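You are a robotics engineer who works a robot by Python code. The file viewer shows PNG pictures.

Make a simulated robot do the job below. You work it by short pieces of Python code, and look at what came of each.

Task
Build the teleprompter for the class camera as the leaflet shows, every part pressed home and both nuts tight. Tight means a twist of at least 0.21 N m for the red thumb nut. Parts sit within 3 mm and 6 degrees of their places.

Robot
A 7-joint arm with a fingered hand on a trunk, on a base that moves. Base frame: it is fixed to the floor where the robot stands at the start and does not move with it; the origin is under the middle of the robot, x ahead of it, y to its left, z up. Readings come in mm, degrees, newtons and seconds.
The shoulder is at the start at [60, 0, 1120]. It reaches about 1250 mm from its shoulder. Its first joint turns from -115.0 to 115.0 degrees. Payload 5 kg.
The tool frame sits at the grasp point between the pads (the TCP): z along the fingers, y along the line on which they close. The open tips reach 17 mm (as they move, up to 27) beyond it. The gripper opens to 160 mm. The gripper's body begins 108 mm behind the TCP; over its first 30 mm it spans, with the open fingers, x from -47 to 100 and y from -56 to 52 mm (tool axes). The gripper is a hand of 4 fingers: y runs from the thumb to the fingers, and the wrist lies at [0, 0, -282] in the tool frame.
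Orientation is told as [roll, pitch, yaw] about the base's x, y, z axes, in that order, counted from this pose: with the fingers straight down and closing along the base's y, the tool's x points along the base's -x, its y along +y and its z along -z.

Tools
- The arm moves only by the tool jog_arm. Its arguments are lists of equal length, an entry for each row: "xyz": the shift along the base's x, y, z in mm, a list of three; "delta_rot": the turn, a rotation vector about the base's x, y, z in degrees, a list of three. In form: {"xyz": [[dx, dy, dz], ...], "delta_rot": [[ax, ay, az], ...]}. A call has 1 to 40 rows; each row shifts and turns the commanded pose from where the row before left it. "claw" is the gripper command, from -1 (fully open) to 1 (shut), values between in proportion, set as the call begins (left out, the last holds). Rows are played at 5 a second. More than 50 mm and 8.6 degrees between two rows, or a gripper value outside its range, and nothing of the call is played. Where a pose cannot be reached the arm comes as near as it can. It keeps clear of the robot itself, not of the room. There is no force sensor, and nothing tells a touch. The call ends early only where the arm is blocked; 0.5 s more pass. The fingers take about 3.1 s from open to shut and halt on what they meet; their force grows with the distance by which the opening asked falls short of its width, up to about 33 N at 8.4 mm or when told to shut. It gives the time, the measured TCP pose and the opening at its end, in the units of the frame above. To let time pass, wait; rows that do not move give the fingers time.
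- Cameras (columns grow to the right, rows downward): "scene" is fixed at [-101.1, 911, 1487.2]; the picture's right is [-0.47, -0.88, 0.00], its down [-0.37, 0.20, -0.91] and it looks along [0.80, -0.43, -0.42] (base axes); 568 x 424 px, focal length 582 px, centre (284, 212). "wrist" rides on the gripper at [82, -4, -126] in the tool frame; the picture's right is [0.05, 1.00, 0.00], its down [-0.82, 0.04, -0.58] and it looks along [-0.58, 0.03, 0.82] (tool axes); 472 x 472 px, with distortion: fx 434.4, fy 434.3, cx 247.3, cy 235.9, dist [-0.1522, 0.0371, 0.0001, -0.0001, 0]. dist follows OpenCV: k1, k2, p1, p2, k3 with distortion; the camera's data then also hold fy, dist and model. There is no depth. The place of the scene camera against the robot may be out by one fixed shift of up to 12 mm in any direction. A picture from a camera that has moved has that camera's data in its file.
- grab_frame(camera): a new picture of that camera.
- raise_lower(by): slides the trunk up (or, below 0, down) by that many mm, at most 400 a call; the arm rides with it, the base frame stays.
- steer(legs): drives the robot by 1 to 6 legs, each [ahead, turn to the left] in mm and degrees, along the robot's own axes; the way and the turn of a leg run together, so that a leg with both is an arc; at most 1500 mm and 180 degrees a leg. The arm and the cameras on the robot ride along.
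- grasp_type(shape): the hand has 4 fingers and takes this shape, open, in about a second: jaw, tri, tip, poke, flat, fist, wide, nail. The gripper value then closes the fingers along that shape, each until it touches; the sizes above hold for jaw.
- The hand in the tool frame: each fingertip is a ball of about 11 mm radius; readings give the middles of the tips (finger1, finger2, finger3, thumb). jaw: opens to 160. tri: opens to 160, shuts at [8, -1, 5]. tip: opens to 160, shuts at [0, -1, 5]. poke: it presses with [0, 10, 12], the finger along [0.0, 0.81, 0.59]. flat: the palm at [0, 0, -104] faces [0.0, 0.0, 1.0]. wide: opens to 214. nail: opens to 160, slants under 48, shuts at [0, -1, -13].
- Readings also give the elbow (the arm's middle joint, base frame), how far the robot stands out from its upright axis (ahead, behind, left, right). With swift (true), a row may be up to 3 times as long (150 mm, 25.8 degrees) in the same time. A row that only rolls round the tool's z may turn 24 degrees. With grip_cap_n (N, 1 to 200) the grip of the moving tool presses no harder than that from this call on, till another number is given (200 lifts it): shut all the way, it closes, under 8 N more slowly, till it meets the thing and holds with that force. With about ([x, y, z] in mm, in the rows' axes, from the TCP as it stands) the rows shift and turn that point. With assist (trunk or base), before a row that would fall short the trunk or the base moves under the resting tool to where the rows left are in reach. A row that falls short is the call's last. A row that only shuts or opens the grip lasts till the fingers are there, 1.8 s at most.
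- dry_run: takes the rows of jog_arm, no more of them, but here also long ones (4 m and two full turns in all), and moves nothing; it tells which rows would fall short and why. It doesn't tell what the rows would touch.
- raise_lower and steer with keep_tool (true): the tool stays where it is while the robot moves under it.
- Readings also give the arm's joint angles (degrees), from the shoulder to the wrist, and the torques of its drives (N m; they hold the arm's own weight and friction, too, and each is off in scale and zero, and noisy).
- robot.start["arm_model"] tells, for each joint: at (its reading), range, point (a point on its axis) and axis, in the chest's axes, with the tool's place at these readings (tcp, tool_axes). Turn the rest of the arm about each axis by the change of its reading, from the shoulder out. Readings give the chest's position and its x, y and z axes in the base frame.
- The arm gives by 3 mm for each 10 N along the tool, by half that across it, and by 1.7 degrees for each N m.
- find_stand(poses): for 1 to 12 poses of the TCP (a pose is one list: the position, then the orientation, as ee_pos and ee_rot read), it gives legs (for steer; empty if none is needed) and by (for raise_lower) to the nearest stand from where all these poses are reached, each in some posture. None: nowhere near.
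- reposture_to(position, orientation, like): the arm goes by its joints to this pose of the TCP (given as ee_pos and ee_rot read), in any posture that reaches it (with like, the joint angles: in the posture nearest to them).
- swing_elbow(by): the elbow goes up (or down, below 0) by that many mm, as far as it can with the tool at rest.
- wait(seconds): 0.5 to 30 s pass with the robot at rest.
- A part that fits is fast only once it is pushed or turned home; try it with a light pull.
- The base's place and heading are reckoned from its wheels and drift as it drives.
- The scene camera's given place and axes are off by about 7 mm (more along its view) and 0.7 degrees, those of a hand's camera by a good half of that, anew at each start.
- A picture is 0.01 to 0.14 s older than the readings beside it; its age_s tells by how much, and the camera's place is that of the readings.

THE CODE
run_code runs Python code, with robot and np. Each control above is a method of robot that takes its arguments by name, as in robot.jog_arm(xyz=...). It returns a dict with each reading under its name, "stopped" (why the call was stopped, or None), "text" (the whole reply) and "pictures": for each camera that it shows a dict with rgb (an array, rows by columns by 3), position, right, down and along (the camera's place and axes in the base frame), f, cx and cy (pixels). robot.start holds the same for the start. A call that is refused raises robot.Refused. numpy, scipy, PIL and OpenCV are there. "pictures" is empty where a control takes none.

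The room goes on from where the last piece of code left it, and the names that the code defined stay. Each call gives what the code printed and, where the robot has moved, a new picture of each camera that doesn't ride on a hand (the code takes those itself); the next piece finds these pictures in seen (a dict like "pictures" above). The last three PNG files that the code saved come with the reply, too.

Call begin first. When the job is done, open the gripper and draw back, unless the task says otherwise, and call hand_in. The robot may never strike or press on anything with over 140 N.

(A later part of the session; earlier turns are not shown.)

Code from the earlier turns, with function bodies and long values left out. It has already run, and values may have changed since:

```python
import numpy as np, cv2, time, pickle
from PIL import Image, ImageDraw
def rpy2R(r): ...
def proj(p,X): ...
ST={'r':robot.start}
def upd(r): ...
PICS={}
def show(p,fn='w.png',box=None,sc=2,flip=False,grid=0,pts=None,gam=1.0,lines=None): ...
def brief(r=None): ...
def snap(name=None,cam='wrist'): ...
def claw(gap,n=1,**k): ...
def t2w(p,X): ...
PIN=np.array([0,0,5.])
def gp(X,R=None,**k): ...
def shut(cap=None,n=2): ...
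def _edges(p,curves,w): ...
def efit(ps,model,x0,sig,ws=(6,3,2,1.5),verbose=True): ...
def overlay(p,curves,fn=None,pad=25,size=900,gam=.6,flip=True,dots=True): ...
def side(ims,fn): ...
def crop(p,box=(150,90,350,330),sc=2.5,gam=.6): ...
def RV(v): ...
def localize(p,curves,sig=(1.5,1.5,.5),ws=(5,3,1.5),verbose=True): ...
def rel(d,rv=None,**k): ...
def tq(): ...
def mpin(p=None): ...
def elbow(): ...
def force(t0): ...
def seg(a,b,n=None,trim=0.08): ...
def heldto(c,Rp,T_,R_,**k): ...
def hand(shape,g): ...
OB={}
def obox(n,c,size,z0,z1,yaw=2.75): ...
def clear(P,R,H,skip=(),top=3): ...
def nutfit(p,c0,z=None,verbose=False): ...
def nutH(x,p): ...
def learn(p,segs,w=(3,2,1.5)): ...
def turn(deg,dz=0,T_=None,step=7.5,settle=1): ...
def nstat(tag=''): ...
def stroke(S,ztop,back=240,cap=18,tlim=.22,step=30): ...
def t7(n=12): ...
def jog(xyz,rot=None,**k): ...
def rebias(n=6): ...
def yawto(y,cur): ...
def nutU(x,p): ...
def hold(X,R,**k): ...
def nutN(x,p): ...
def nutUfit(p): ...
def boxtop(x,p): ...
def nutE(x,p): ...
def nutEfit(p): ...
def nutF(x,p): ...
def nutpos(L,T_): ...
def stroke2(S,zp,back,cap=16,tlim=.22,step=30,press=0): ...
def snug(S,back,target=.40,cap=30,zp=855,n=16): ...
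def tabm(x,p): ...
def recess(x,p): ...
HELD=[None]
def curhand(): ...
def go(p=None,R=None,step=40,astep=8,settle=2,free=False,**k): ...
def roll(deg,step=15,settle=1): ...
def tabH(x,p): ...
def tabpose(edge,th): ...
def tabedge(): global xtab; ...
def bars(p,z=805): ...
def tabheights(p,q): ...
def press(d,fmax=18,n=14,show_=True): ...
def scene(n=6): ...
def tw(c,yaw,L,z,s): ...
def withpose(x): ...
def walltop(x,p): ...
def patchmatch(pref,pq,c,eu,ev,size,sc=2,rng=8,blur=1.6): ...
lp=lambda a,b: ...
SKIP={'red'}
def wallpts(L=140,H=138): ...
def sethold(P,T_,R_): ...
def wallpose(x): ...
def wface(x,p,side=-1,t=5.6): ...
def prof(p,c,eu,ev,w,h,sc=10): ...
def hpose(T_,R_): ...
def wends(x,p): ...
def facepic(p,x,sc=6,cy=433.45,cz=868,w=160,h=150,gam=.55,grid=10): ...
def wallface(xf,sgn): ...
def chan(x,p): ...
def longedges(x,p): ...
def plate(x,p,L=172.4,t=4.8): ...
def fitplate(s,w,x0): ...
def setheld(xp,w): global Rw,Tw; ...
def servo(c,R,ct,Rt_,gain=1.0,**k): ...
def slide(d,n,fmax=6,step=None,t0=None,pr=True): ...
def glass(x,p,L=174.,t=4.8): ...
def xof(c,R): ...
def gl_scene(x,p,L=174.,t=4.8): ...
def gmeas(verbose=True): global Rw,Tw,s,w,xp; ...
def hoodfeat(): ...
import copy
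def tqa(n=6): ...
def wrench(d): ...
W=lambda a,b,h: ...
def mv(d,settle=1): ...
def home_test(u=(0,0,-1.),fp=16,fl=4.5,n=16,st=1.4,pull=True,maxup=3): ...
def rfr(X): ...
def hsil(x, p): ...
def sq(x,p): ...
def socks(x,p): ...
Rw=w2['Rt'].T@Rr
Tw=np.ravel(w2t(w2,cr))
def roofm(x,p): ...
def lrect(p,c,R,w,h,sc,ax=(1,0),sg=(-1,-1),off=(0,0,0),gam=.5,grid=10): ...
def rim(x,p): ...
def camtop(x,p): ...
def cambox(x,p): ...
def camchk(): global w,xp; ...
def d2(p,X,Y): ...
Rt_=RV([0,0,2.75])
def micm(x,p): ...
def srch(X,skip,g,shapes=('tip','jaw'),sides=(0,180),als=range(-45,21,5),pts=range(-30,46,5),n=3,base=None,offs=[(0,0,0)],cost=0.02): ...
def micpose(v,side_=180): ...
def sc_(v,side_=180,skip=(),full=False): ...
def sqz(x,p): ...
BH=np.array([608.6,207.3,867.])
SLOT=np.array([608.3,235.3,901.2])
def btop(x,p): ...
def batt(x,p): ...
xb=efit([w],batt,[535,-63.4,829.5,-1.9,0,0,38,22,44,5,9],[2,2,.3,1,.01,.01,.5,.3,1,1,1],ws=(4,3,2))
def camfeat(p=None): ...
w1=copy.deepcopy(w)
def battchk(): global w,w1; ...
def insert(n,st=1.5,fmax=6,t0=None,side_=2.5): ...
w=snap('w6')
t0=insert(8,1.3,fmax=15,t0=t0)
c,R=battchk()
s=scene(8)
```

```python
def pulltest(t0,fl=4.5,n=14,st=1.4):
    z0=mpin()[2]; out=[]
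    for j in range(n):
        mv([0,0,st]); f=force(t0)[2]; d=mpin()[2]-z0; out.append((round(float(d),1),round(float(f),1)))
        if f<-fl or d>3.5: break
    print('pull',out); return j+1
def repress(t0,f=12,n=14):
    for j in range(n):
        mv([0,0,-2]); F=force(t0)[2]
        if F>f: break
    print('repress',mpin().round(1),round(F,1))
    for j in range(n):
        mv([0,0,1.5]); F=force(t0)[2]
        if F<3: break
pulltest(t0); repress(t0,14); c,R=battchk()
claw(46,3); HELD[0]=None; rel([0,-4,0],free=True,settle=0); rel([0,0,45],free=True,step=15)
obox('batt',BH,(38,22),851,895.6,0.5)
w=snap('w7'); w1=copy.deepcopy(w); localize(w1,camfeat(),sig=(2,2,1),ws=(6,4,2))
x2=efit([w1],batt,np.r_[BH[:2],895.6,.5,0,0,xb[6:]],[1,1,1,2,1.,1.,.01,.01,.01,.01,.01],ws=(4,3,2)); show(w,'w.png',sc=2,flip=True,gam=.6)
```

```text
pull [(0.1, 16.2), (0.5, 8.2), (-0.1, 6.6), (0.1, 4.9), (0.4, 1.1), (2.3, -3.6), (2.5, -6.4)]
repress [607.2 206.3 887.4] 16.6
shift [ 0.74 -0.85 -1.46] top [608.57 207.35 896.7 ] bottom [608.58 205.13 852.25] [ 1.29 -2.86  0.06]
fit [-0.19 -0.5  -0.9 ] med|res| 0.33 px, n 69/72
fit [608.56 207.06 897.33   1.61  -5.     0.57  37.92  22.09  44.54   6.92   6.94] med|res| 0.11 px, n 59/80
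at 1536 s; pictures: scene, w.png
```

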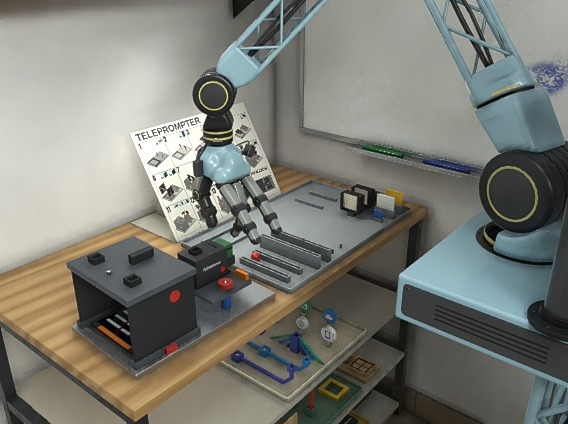

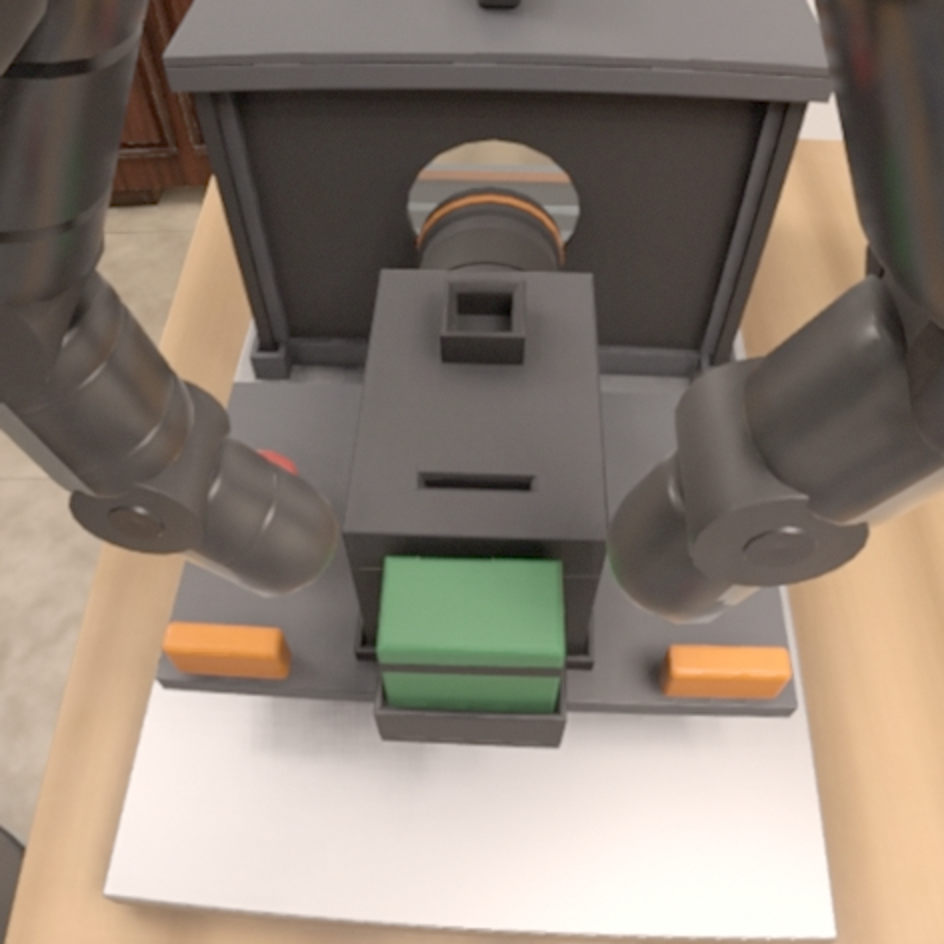

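```python
def toppress(X,R,f=22,n=22,st=1.3,clr=20):
    gp(np.array(X)+[0,0,clr+8],R,free=True,step=10); m=mpin(); rel([(X[0]-m[0])*.7,(X[1]-m[1])*.7,X[2]+clr-m[2]],free=True,step=4); t0=tq(); out=[]
    for i in range(n):
        mv([0,0,-st]); F=force(t0)[2]; out.append((round(float(mpin()[2]),1),round(float(F),1)))
        if F>f: break
    print(out,mpin()); mv([0,0,0],2); mv([0,0,i*st*.5]); mv([0,0,i*st*.5+5])
claw(3,4)
toppress([608.6,206.3,895.6],[0,0,90.5],clr=18)
rel([0,0,25],free=True); claw(60,3)
w=snap('w7'); w1=copy.deepcopy(w); localize(w1,camfeat(),sig=(2,2,1),ws=(6,4,2))
x2=efit([w1],lambda x,p:batt(x,p)[:7],np.r_[BH[:2],895.6,.5,0,0,xb[6:]],[1,1,1,2,.5,1.,.01,.01,.01,.01,.01],ws=(4,3,2)); overlay(w1,batt(x2,w1)[:7],'w.png',size=700)
```

```text
[(913.9, 0.8), (913.5, 5.7), (912.9, 7.6), (912.7, 11.9), (912.6, 12.4), (912.5, 18.1), (912.4, 22.6)] [608.4  206.46 912.36]
fit [ 0.26 -0.21 -1.91] med|res| 0.36 px, n 69/72
fit [608.49 207.41 896.29   1.39  -3.35   0.11  37.92  22.09  44.54   6.92   6.94] med|res| 0.09 px, n 61/68
at 1549 s; pictures: scene, w.png
```

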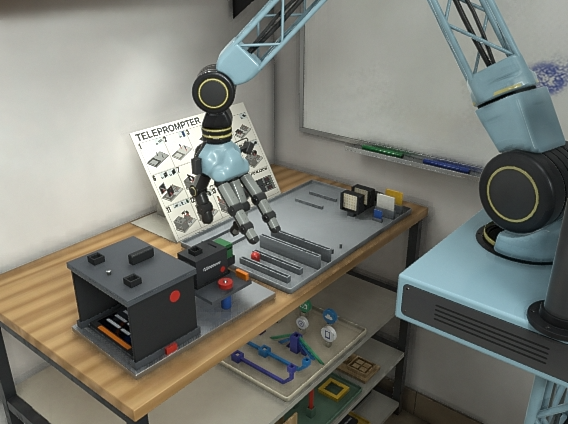

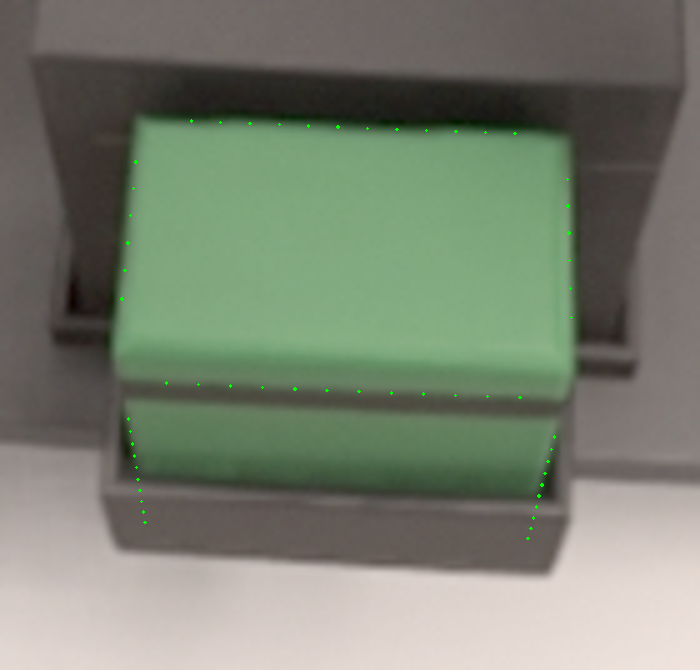

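```python
SKIP.clear()
cW=np.array([552,-351,841.])
print('white'); srch(cW,{'fw'},13,als=range(-12,7,2),pts=[0],n=2,cost=.1,offs=[(0,0,0),(-6,0,0)])
print('SD without filter'); srch(np.array([550,-312.45,812.]),{'sd','fw'},12,als=range(-12,7,2),pts=[0],n=2,cost=.1,offs=[(0,0,0)])
print(OB['glassH'])
```

```text
white
('tip', 0, -10, 0, (0, 0, 0)) [(9.3, 'fy', 'thumb'), (16.7, 'sd', 'f2'), (19.0, 'L1lip', 'f3idle')]
('tip', 0, -10, 0, (-6, 0, 0)) [(9.3, 'fy', 'thumb'), (16.7, 'sd', 'f2'), (22.2, 'L1lip', 'f3idle')]
('tip', 180, 4, 0, (0, 0, 0)) [(-6.2, 'shelf', 'f1idle'), (-2.0, 'fy', 'f2'), (1.8, 'wall', 'f1idle')]
('tip', 180, 4, 0, (-6, 0, 0)) [(-6.2, 'shelf', 'f1idle'), (-2.0, 'fy', 'f2'), (1.8, 'wall', 'f1idle')]
('jaw', 0, -8, 0, (-6, 0, 0)) [(8.4, 'fy', 'thumb'), (8.6, 'L1', 'f3'), (9.1, 'L2lip', 'f3')]
('jaw', 0, -10, 0, (-6, 0, 0)) [(8.5, 'L1', 'f3'), (9.0, 'L2lip', 'f3'), (9.3, 'fy', 'thumb')]
('jaw', 180, -12, 0, (-6, 0, 0)) [(7.7, 'fy', 'f1'), (9.7, 'L2', 'f1'), (14.7, 'foam', 'f1')]
('jaw', 180, -10, 0, (-6, 0, 0)) [(6.7, 'fy', 'f2'), (9.7, 'L2', 'f1'), (14.4, 'foam', 'f1')]
SD without filter
('tip', 0, -6, 0, (0, 0, 0)) [(5.4, 'fwH', 'thumb'), (7.3, 'floor', 'f1idle'), (8.6, 'sdH', 'f2')]
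('tip', 0, -4, 0, (0, 0, 0)) [(5.0, 'fwH', 'thumb'), (9.1, 'sdH', 'f2'), (10.6, 'floor', 'f1idle')]
('tip', 180, -2, 0, (0, 0, 0)) [(-5.1, 'fy', 'f1idle'), (-3.1, 'foam', 'f1idle'), (2.1, 'fyH', 'f3idle')]
('tip', 180, 2, 0, (0, 0, 0)) [(-5.7, 'fy', 'f1idle'), (-3.3, 'foam', 'f1idle'), (-2.2, 'fyH', 'f3idle')]
('jaw', 0, 0, 0, (0, 0, 0)) [(2.5, 'L1lip', 'f3'), (3.2, 'L1', 'f3'), (4.3, 'fwH', 'thumb')]
('jaw', 0, -2, 0, (0, 0, 0)) [(2.5, 'L1lip', 'f3'), (3.2, 'L1', 'f3'), (4.7, 'fwH', 'thumb')]
('jaw', 180, -2, 0, (0, 0, 0)) [(2.1, 'L2', 'f1'), (2.5, 'L2lip', 'f1'), (5.2, 'fwH', 'f2')]
('jaw', 180, 0, 0, (0, 0, 0)) [(1.9, 'L2', 'f1'), (2.5, 'L2lip', 'f1'), (4.3, 'fwH', 'f1')]
(array([597.5 , -36.3 , 801.75]), array([90.  ,  6.  , 16.75]), array([[ 1.  , -0.05,  0.  ],
       [ 0.05,  1.  ,  0.  ],
       [ 0.  ,  0.  ,  1.  ]]))
at 1549 s; pictures: none, as the robot has not moved
```

```python
gp([600,150,1000],[0,0,45],settle=0); gp([570,-100,980],[0,0,2.75],settle=0); claw(14,4)
Rg=rpy2R([-2,0.1,2.5]); G=np.array([552,-350.5,840.])
SKIP.clear(); SKIP.add('fw')
gp(G+[0,25,80],Rg); gp(G+[0,0,30],Rg); print(brief(),elbow(),mpin())
w=snap('w1'); show(w,'w.png',sc=2,flip=True,gam=.6)
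def thin(x,p):
    cx,cy,z,L,t,yaw=x; R=RV([0,0,yaw]); W=lambda a,b:np.array([cx,cy,z])+R@np.array([a*L/2,b*t/2,0])
    return [seg(W(-1,-1),W(1,-1),14),seg(W(1,-1),W(1,1),4,.3),seg(W(1,1),W(-1,1),14)]
```

```text
t 1557.3 pos [ 552.   -346.95  874.5 ] rpy [-1.8  0.1  2.9] gap 14.8 err [-0.    3.37 -0.5 ] [0.2  0.01 0.4 ] 
None [ 291.45 -204.41 1509.3 ] [ 551.94 -347.83  870.  ]
at 1557 s; pictures: scene, w.png
```

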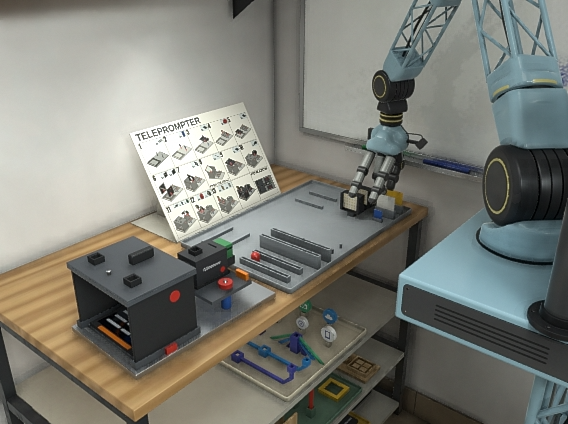

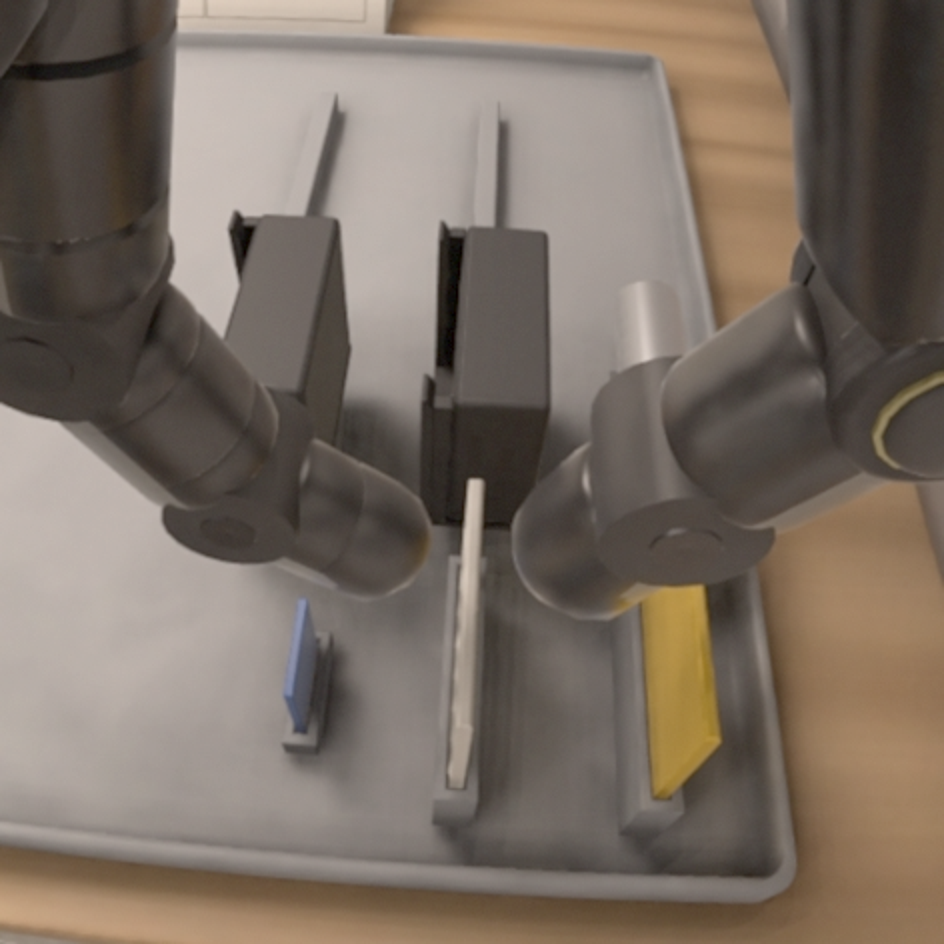

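```python
xf=efit(w,thin,[552,-349.5,848.2,54,3,2.75],[2,2,.1,.1,.3,.5],ws=(5,3,2)); d=xf[:3]-mpin(w); print(d)
t0=tq(); rel([d[0],d[1]+.8,-14],step=7); rel([0,0,d[2]+14-9],step=5,free=True); print(mpin(),force(t0)[:3])
w=snap('w1'); xf=efit(w,thin,xf,[2,2,.1,.1,.1,.5],ws=(5,3,2)); d=xf[:3]-mpin(w); print(d)
rel([0,d[1]*.7,0],free=True,settle=1); t0=tq()
shut(12,3); print(brief(), force(t0)[:3].round(1), ST['r']['fingertips'])
w2=snap('w2'); x2=efit(w2,thin,xf,[2,2,.1,.1,.1,1],ws=(5,3,2)); setheld(np.r_[x2[:3],x2[5],0,0],w2); t0=tq()
for i in range(4): mv([0,0,6],1); print(force(t0)[:3].round(1))
w=snap('w3'); side([crop(w2,(130,80,340,330),3,.6),crop(w,(130,80,340,330),3,.6)],'w.png')
s=scene(8); show(s,'s.png',box=(335,150,425,230),sc=11,gam=.7)
```

```text
fit [ 552.45 -349.13  848.2    54.      3.29    2.45] med|res| 0.14 px, n 32/32
[  0.51  -1.3  -21.8 ]
[ 551.28 -347.9   838.66] [ 0.45 -1.27 -1.13]
fit [ 551.72 -348.82  848.2    54.      3.32    2.15] med|res| 0.17 px, n 32/32
[ 0.45 -0.92  9.54]
t 1563.0 pos [ 551.78 -348.47  843.2 ] rpy [-1.8  0.1  2.8] gap 0.1 err [-0.73  3.01 -1.  ] [0.2  0.01 0.3 ] 
None [ 0.6 -1.   0.3] [[30.8, 97.6, 2.6], [0.2, 10.3, 6.2], [-29.7, 101.7, 1.9], [0.3, -11.4, 5.0]]
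fit [ 551.78 -347.65  848.2    54.      2.53    2.89] med|res| 0.15 px, n 32/32
held [-0.56  0.13 -4.8 ] [-178.2     0.08 -179.96]
[-0.9  1.2  0.4]
[-1.3  1.5  0.4]
[-1.2  1.6 -0.3]
[-1.   1.3 -0.1]
at 1565 s; pictures: scene, w.png, s.png
```

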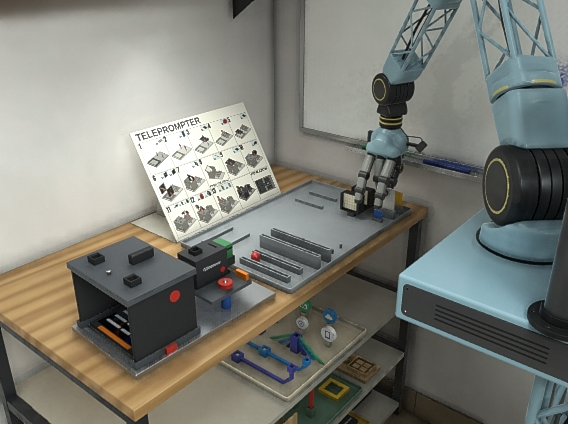

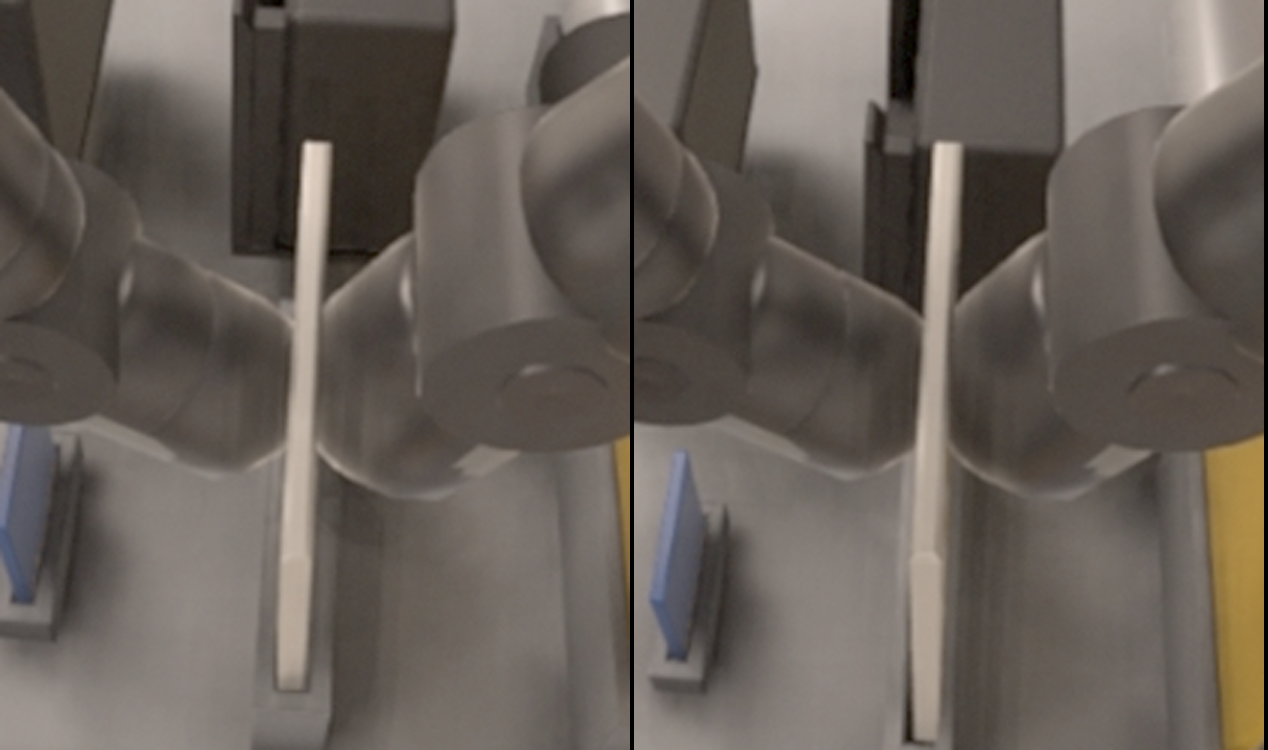

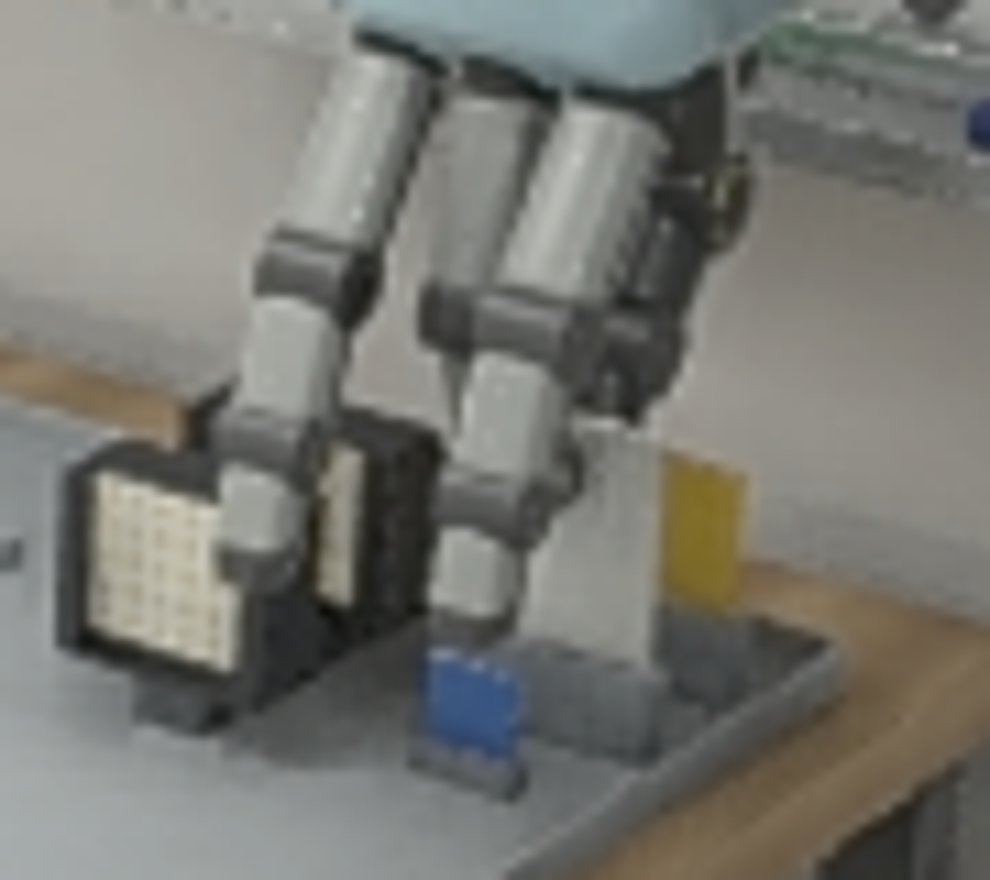

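```python
def card(x,p):
    c,R=wallpose(x); L,t,H=x[6:9]; W=lambda a,b,h=0:c+R@np.array([a*L/2,b*t/2,-h*H])
    v=R.T@(p['position']-c); n=1 if v[0]>0 else -1
    return [seg(W(-1,-1),W(1,-1),14),seg(W(1,1),W(-1,1),14),seg(W(-n,-1),W(-n,1),3,.35),seg(W(n,-1),W(n,-1,1),12),seg(W(n,1),W(n,1,1),12),seg(W(n,-1,1),W(n,1,1),3,.35)]
sethold([[a,0,-h,3] for a in (-24,0,24) for h in (3,30,59)],Tw,Rw); OB.pop('fw'); SKIP.clear()
rel([0,10,60],step=20)
PK=np.array([630,-35.2,818.5])
heldto(PK+[0,0,110],Rt_,Tw,Rw,step=30,settle=0); heldto(PK+[0,0,70],Rt_,Tw,Rw,step=10,settle=3)
w=snap('w5'); FD=[54,2.8,62.5]
xc=efit(w,card,np.r_[xof(np.ravel(t2w(w,Tw)),w['Rt']@Rw),FD],[.3,1,.3,2,2,1,.01,.3,.5],ws=(4,3,2)); c,R=wallpose(xc); print(c+R@[0,0,-FD[2]])
overlay(w,card(xc,w),'w2.png',size=900); show(w,'w.png',sc=2,flip=True,gam=.6)
```

```text
fit [630.18 -30.88 888.59   3.2   -2.95   0.06  54.     2.81  62.45] med|res| 0.37 px, n 51/58
[630.3  -34.09 826.17]
at 1572 s; pictures: scene, w2.png, w.png
```

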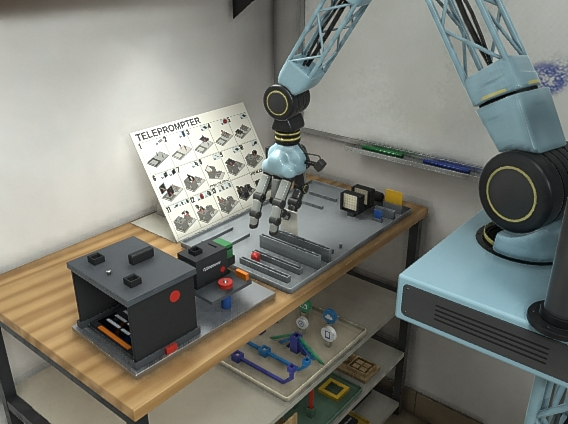

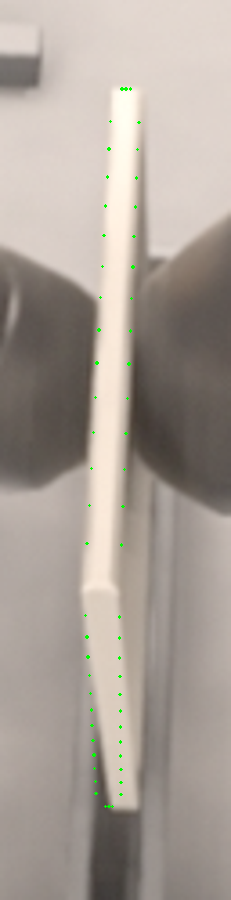

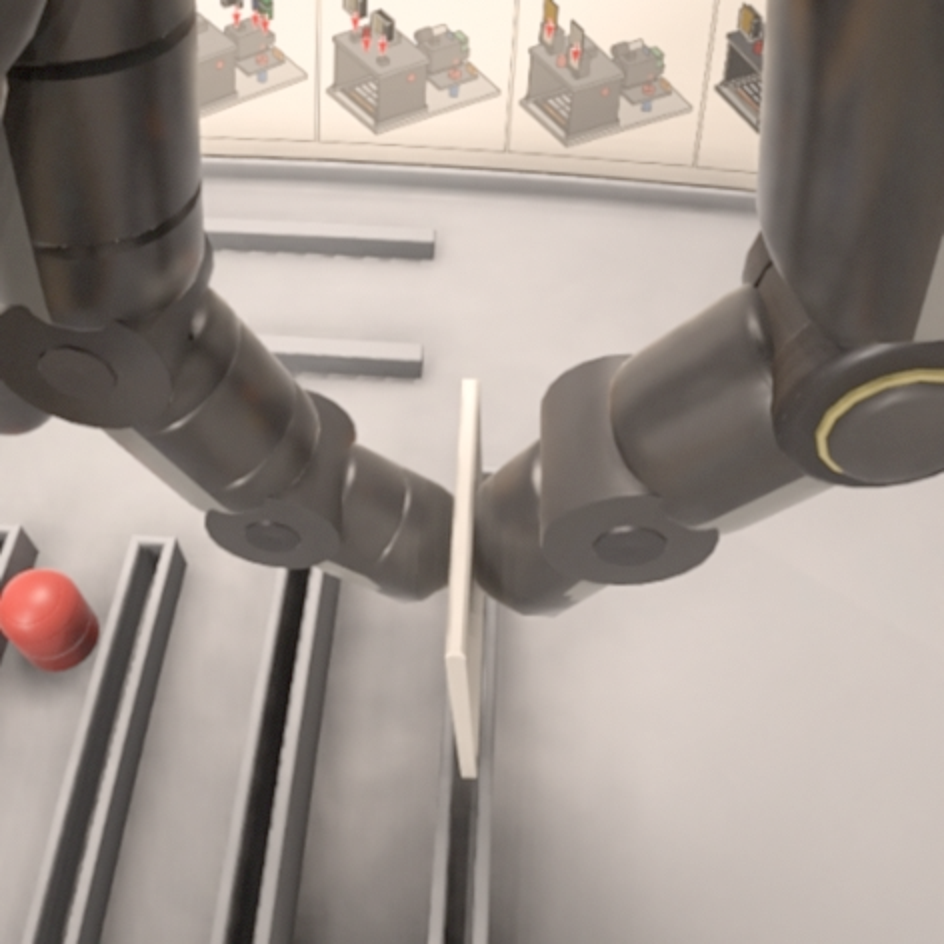

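```python
def cardfit(p,D,pr=True):
    best=None; x0=np.r_[xof(np.ravel(t2w(p,Tw)),p['Rt']@Rw),D]
    for dl in (-6,-3,0,3,6):
        x=x0.copy(); c,R=wallpose(x); piv=c+R@[0,0,-8]; x[4]+=dl; c2,R2=wallpose(x); x[:3]=piv-R2@[0,0,-8]
        x=efit(p,card,x,[.3,1,.3,2,2,1,.01,.1,.3],ws=(3,2,1.5),verbose=False)
        C=card(x,p); E=_edges(p,C,2); r=np.abs(((proj(p,np.concatenate(C))-E[0])*E[1]).sum(1)); sc_=np.sum(np.where(E[2]>0,np.minimum(r,1),1))
        if best is None or sc_<best[0]: best=(sc_,x)
    x=best[1]; c,R=wallpose(x)
    if pr: print('score %.1f'%best[0],x[:6],'bottom',c+R@[0,0,-D[2]])
    return x
def slotf(x,p):
    W=lambda a,b:np.array([x[0],x[1],818.5])+RV([0,0,2.75])@np.array([a,b,0])
    return [seg(W(-75,-x[2]/2),W(-35,-x[2]/2),12),seg(W(-75,x[2]/2),W(-35,x[2]/2),12)]
xc=cardfit(w,FD); setheld(xc,w); xsl_=efit(w,slotf,[630,-35.2,6],[.01,2,.5],ws=(4,3,2))
servo(*wallpose(xc),[630,xsl_[1],818.5+62.5+4],Rt_)
w=snap('w5'); xc=cardfit(w,FD); xsl_=efit(w,slotf,[630,-35.2,6],[.01,2,.5],ws=(4,3,2)); overlay(w,card(xc,w)+slotf(xsl_,w),'w2.png',size=1000)
```

```text
score 16.4 [630.1  -30.86 888.72   2.93  -4.76   0.28] bottom [630.07 -36.05 826.44]
held [-0.5   0.79 -4.89] [177.01  -0.14 179.96]
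fit [630.   -35.74   5.98] med|res| 0.10 px, n 14/24
score 20.9 [629.99 -36.61 883.93   3.03  -0.18  -0.12] bottom [630.13 -36.79 821.43]
fit [630.   -35.82   5.94] med|res| 0.08 px, n 14/24
at 1573 s; pictures: scene, w2.png
```

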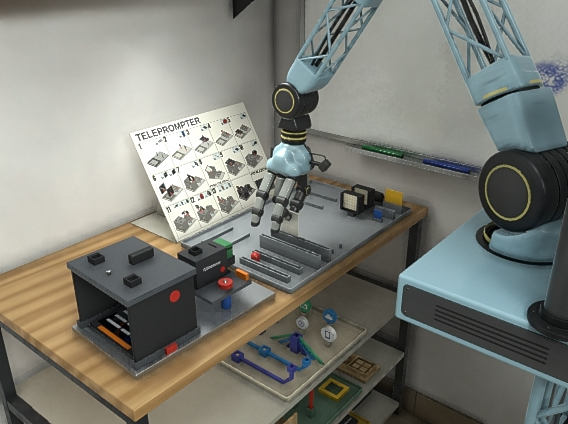

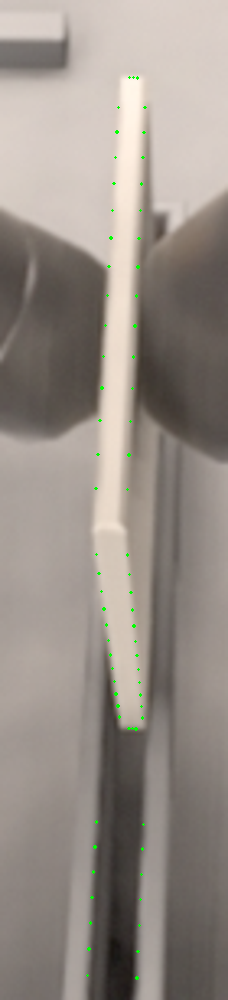

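```python
mv([0,1,0]); t0=insert(3,2.5,fmax=3); t0=insert(4,6,fmax=3,t0=t0); t0=insert(5,1.3,fmax=2.5,t0=t0)
claw(16,3); HELD[0]=None; rel([0,0,35],free=True,step=12)
obox('fw',PK,(54,5),785,848.2)
w=snap('w6'); show(w,'w2.png',box=(130,80,340,330),sc=3,flip=True,gam=.6)
claw(12,3)
Rg=rpy2R([0,0.1,2.5]); G=np.array([550,-314.5,812.])
rel([0,0,50],settle=0); gp(G+[0,25,100],Rg,settle=0); SKIP.clear(); SKIP.add('sd'); gp(G+[0,0,30],Rg,step=20); print(brief(),mpin())
w=snap('w1'); show(w,'w.png',sc=2,flip=True,gam=.6)
SD=[23.8,2.2,32]
xs=efit(w,card,np.r_[550,-312,817.5,2.75,0,0,23.8,2.2,23.5],[1,2,.1,2,2,.1,.3,.3,.1],ws=(5,3,2)); print(xs[:3]-mpin(w))
```

```text
[629.9 -35.  881.5] [1.1 0.3 0.7]
[630.2 -34.7 880.1] [1.6 0.3 0.8]
[630.  -35.  877.1] [ 1.3  0.3 -0.9]
[629.8 -35.  871.7] [1.1 0.7 0.4]
[629.3 -35.4 864.5] [ 1.5  0.4 -0.1]
[630.2 -35.7 859.9] [0.6 0.7 0.7]
[630.9 -35.  852.8] [ 1.5  0.5 -0.1]
[629.5 -35.6 852.1] [ 1.7  0.2 -1.7]
[629.1 -35.8 850.9] [1.3 0.2 0.3]
[629.6 -34.6 848.7] [ 1.1  0.  -0.8]
[630.7 -34.9 847.5] [ 2.2 -0.6 -1. ]
[630.8 -34.9 847.3] [1.8 0.3 2.1]
t 1589.8 pos [ 550.03 -311.59  846.2 ] rpy [-0.1  0.   2.8] gap 13.5 err [ 0.02  2.91 -0.8 ] [-0.1 -0.1  0.3] 
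None [ 550.07 -311.31  841.75]
fit [ 549.16 -311.27  817.5     3.42    0.25    0.     24.52    2.66   23.5 ] med|res| 0.10 px, n 58/58
[ -0.92   0.05 -24.25]
at 1590 s; pictures: scene, w2.png, w.png
```

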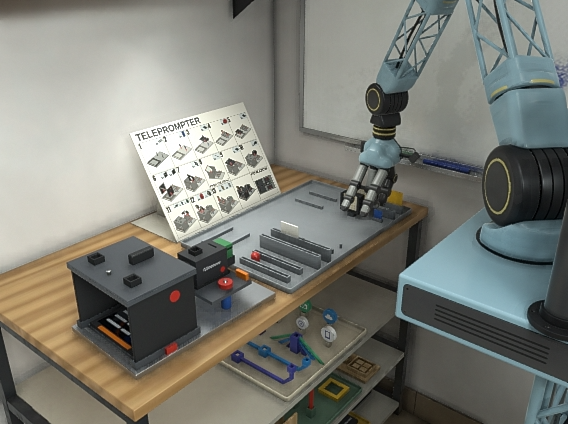

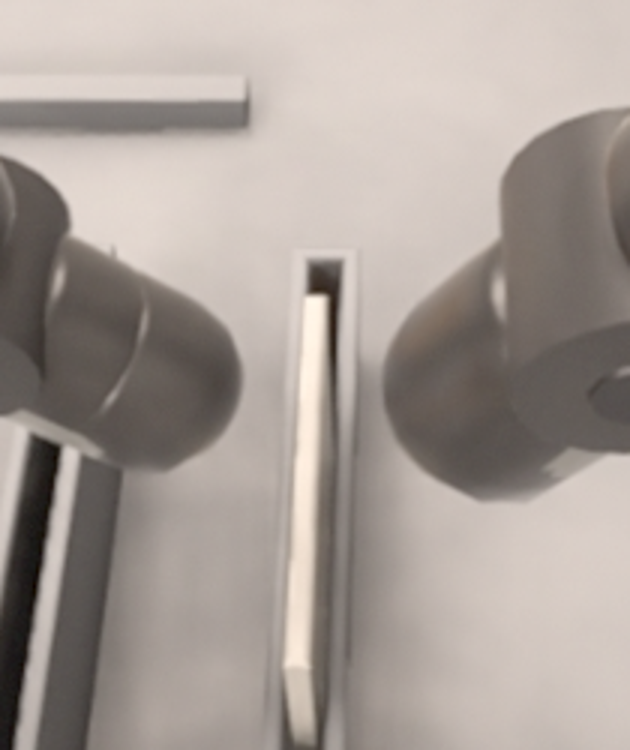

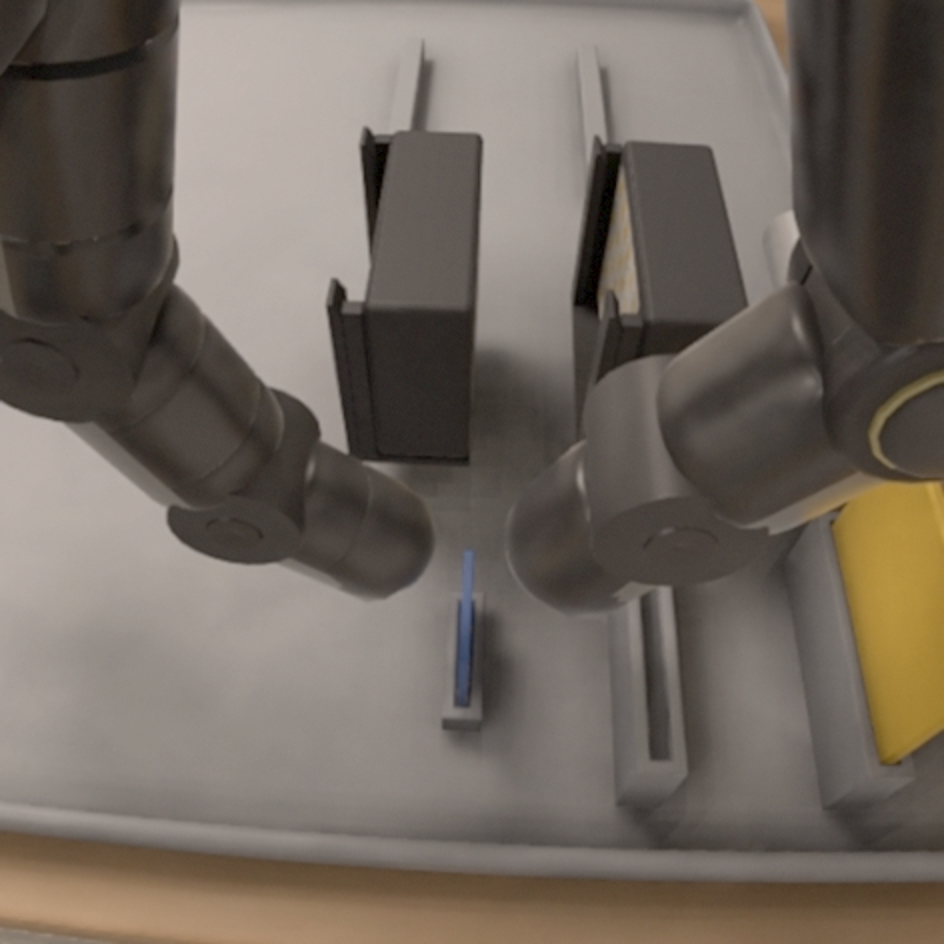

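```python
p=PICS['LF1_40']
a=crop(p,(472-310,472-300,472-180,472-195),7,.8); b=crop(PICS['LF1_-35'],(300,170,472,275),7,.8) 
side([a,b],'w.png')
side([lrect(PICS[k],np.array([550,-311.3,805.]),Rt_,40,40,14,ax=(0,2),sg=(-1,-1),gam=.7) for k in ('M0','M1','R2')],'w2.png')
```

```text
at 1590 s; pictures: w2.png
```

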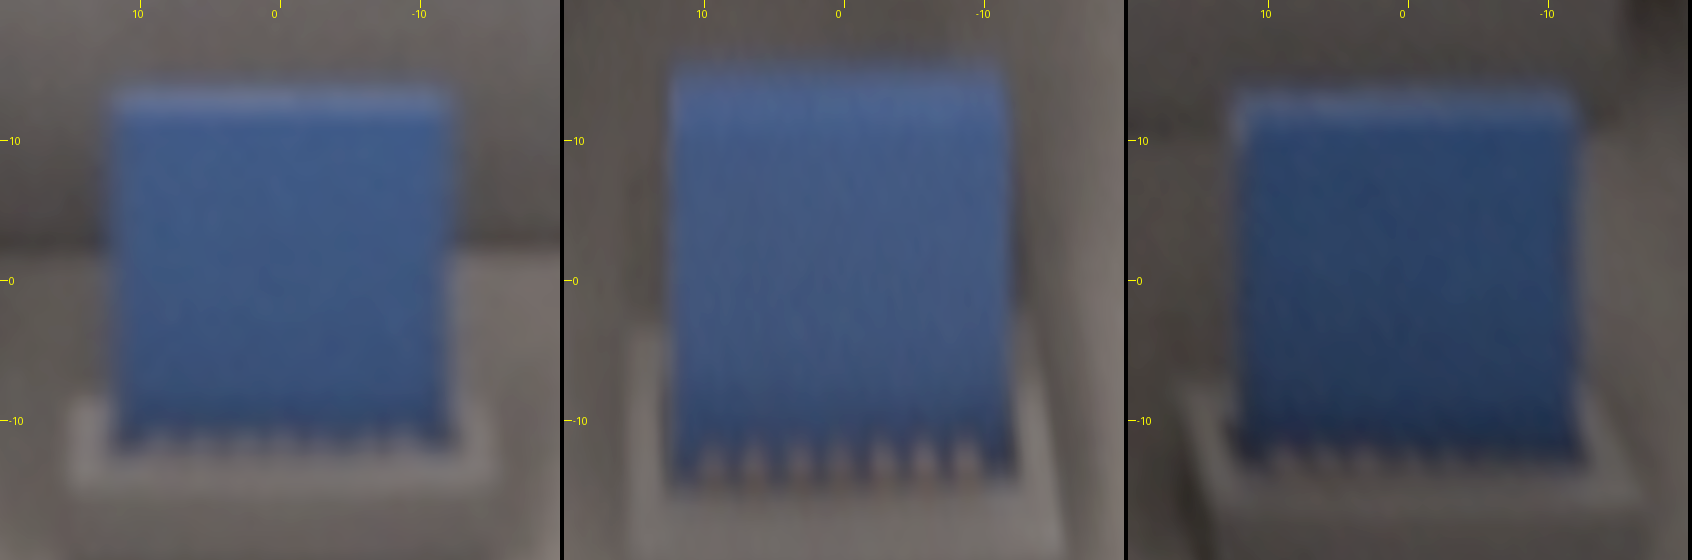

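```python
a=crop(PICS['LF1_40'],(162,172,292,277),7,.8); b=crop(PICS['LF1_-35'],(300,170,472,275),6,.8)
Image.fromarray(a).save('lfa.png'); Image.fromarray(b).save('lfb.png')
```

```text
at 1590 s; pictures: lfa.png, lfb.png
```

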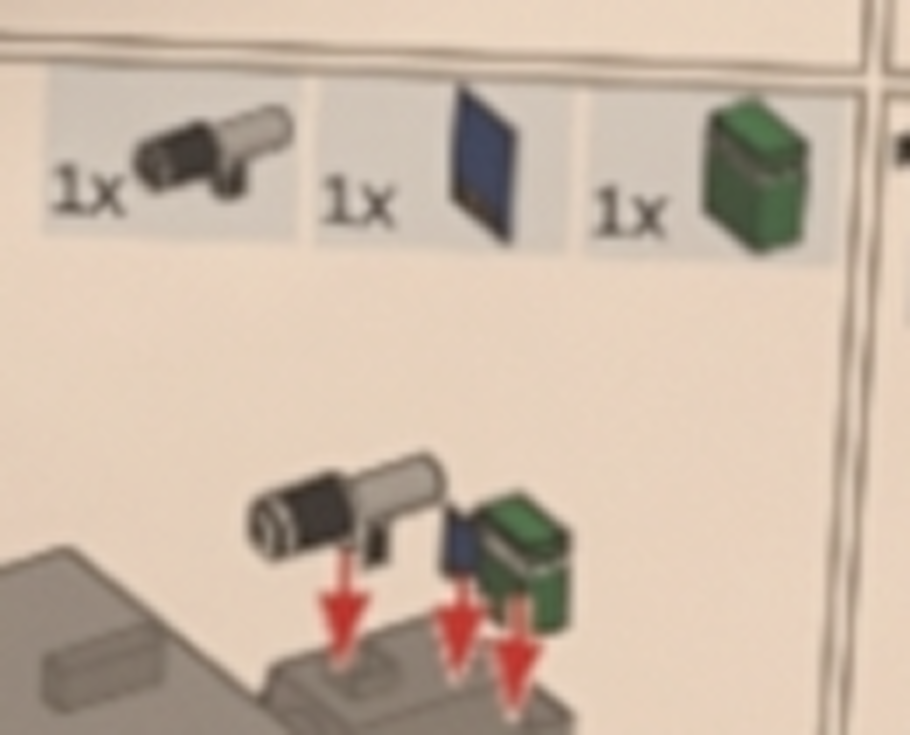

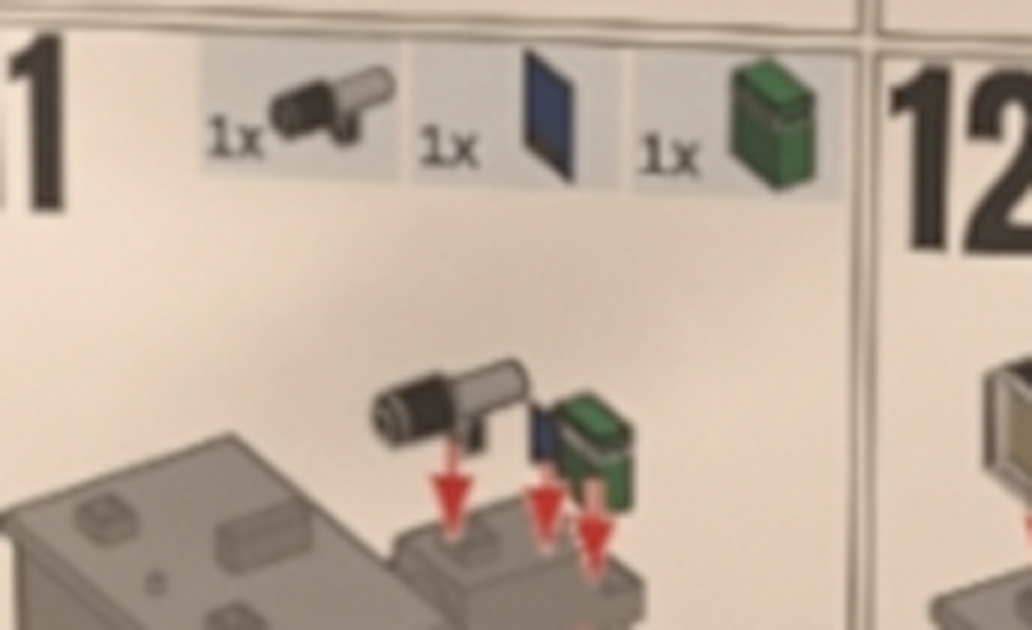

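```python
R_=rpy2R([2,0,.5]); print(clear(SLOT+[0,0,15.5]-R_@PIN,R_,hand('jaw',10),{},4))
rel([0,10,50],step=20); upd(robot.grasp_type(shape='jaw')) if False else None
```

```text
[(np.float64(3.8), 'cam', 'thumb'), (np.float64(6.7), 'shoe', 'f2'), (np.float64(9.0), 'batt', 'thumb'), (np.float64(37.6), 'camB', 'thumb')]
at 1591 s; pictures: scene
```

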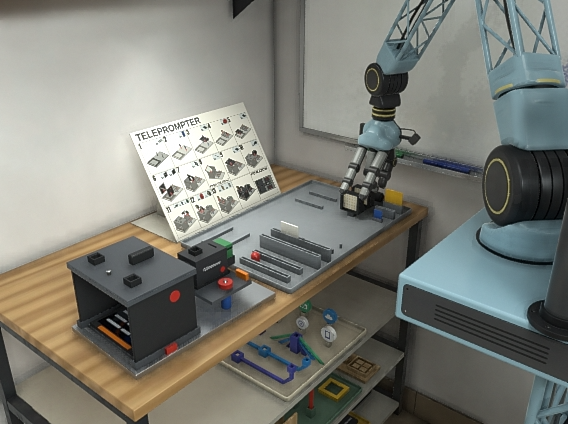

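```python
gp([560,-220,930],settle=0); upd(robot.grasp_type(shape='jaw')); claw(12,9)
Rg=rpy2R([1,0.1,2.5]); G=np.array([547,-314.3,812.5])
gp(G+[0,0,70],Rg); gp(G+[0,0,45],Rg); m=mpin(); print(m)
w=snap('w1'); xs=efit(w,card,np.r_[549.5,-311.3,817.5,2.75,0,0,24,2.4,23.5],[1,2,.1,2,2,.1,.1,.1,.1],ws=(5,3,2)); d=xs[:3]-mpin(w); print(d)
t0=tq(); rel([d[0]-2,d[1],-15],step=7); print(force(t0)[:3]); rel([0,0,-15],step=7); print(force(t0)[:3])
w=snap('w1'); xs=efit(w,card,xs,[1,2,.1,2,2,.1,.1,.1,.1],ws=(5,3,2)); d=xs[:3]-mpin(w); print(d)
show(w,'w1.png',sc=2,flip=True,gam=.6)
```

```text
[ 547.27 -310.72  857.88]
fit [ 549.52 -310.68  817.51    0.95    0.29    0.01   24.03    0.     23.51] med|res| 0.09 px, n 58/58
[  2.26   0.04 -40.37]
[ 0.18 -0.44 -0.69]
[ 0.48 -0.29 -0.3 ]
fit [ 549.39 -310.71  817.51    2.19    2.29    0.02   24.08    0.     23.53] med|res| 0.36 px, n 58/58
[  1.95   0.55 -10.88]
at 1602 s; pictures: scene, w1.png
```

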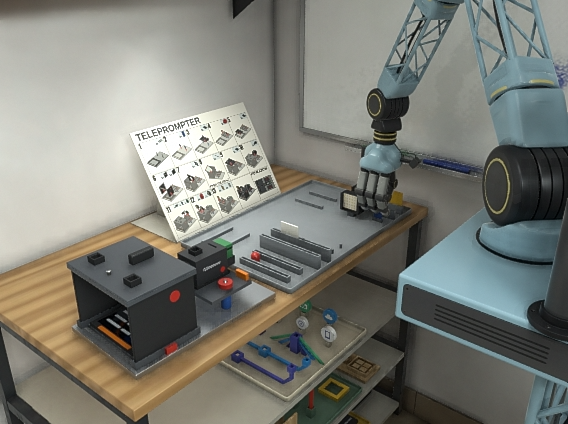

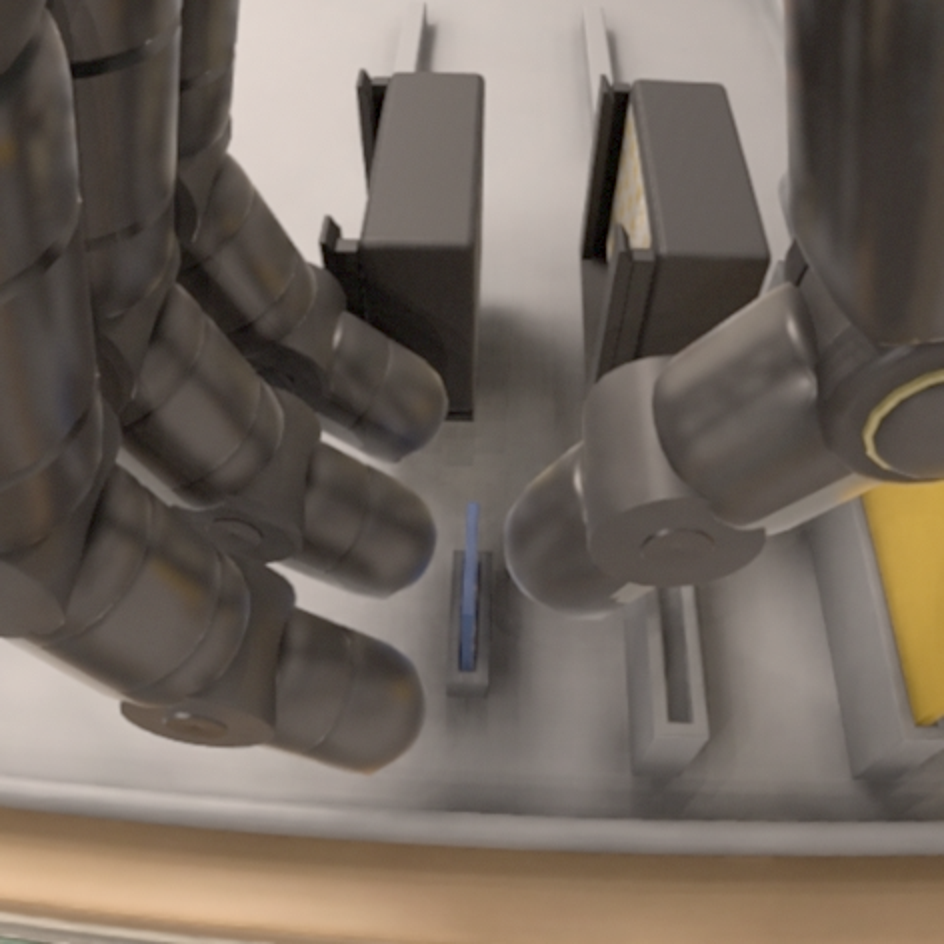

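```python
t0=tq(); rel([1.2,0,-16.2],step=5,free=True); print(mpin(),force(t0)[:3]); t0=tq()
shut(12,3); print(brief(), force(t0)[:3].round(1), ST['r']['fingertips'])
w2=snap('w2'); x2=efit(w2,card,np.r_[549.4,mpin(w2)[1],817.5,2.75,0,0,24,2.4,23.5],[1,1,.1,2,2,.1,.05,.02,.1],ws=(2.5,2,1.5)); setheld(x2,w2); t0=tq()
for i in range(3): mv([0,0,5],1); print(force(t0)[:3].round(1))
rel([-3,0,45],step=12,free=True)
w=snap('w3'); side([crop(w2,(170,100,300,300),4.5,.6),crop(w,(170,100,300,300),4.5,.6)],'w3.png')
SD=[24,2.4,32]; xc=cardfit(w,SD); overlay(w,card(xc,w),'w4.png',size=900)
```

```text
[ 548.91 -310.69  811.73] [ 0.55 -0.95 -2.04]
t 1605.7 pos [ 548.9  -311.19  816.6 ] rpy [0.8 0.2 2.9] gap 0.1 err [0.43 3.16 0.3 ] [-0.2   0.09  0.4 ] 
None [-0.   0.  -0.5] [[30.7, 4.5, 4.1], [0.5, 10.6, 6.4], [-29.9, 2.0, 3.9], [0.4, -8.4, 2.8]]
fit [ 548.71 -310.41  817.51    3.79   -0.41    0.01   24.01    2.4    23.52] med|res| 0.66 px, n 42/58
held [ 0.15  0.34 -0.93] [178.65   0.07 179.06]
[-0.2  1.1  0.6]
[-0.1  0.9  1.1]
[-0.1  0.1  0.8]
score 34.9 [ 545.64 -311.19  876.41    2.88   -3.97   -4.62] bottom [ 548.33 -313.26  844.59]
at 1609 s; pictures: scene, w3.png, w4.png
```

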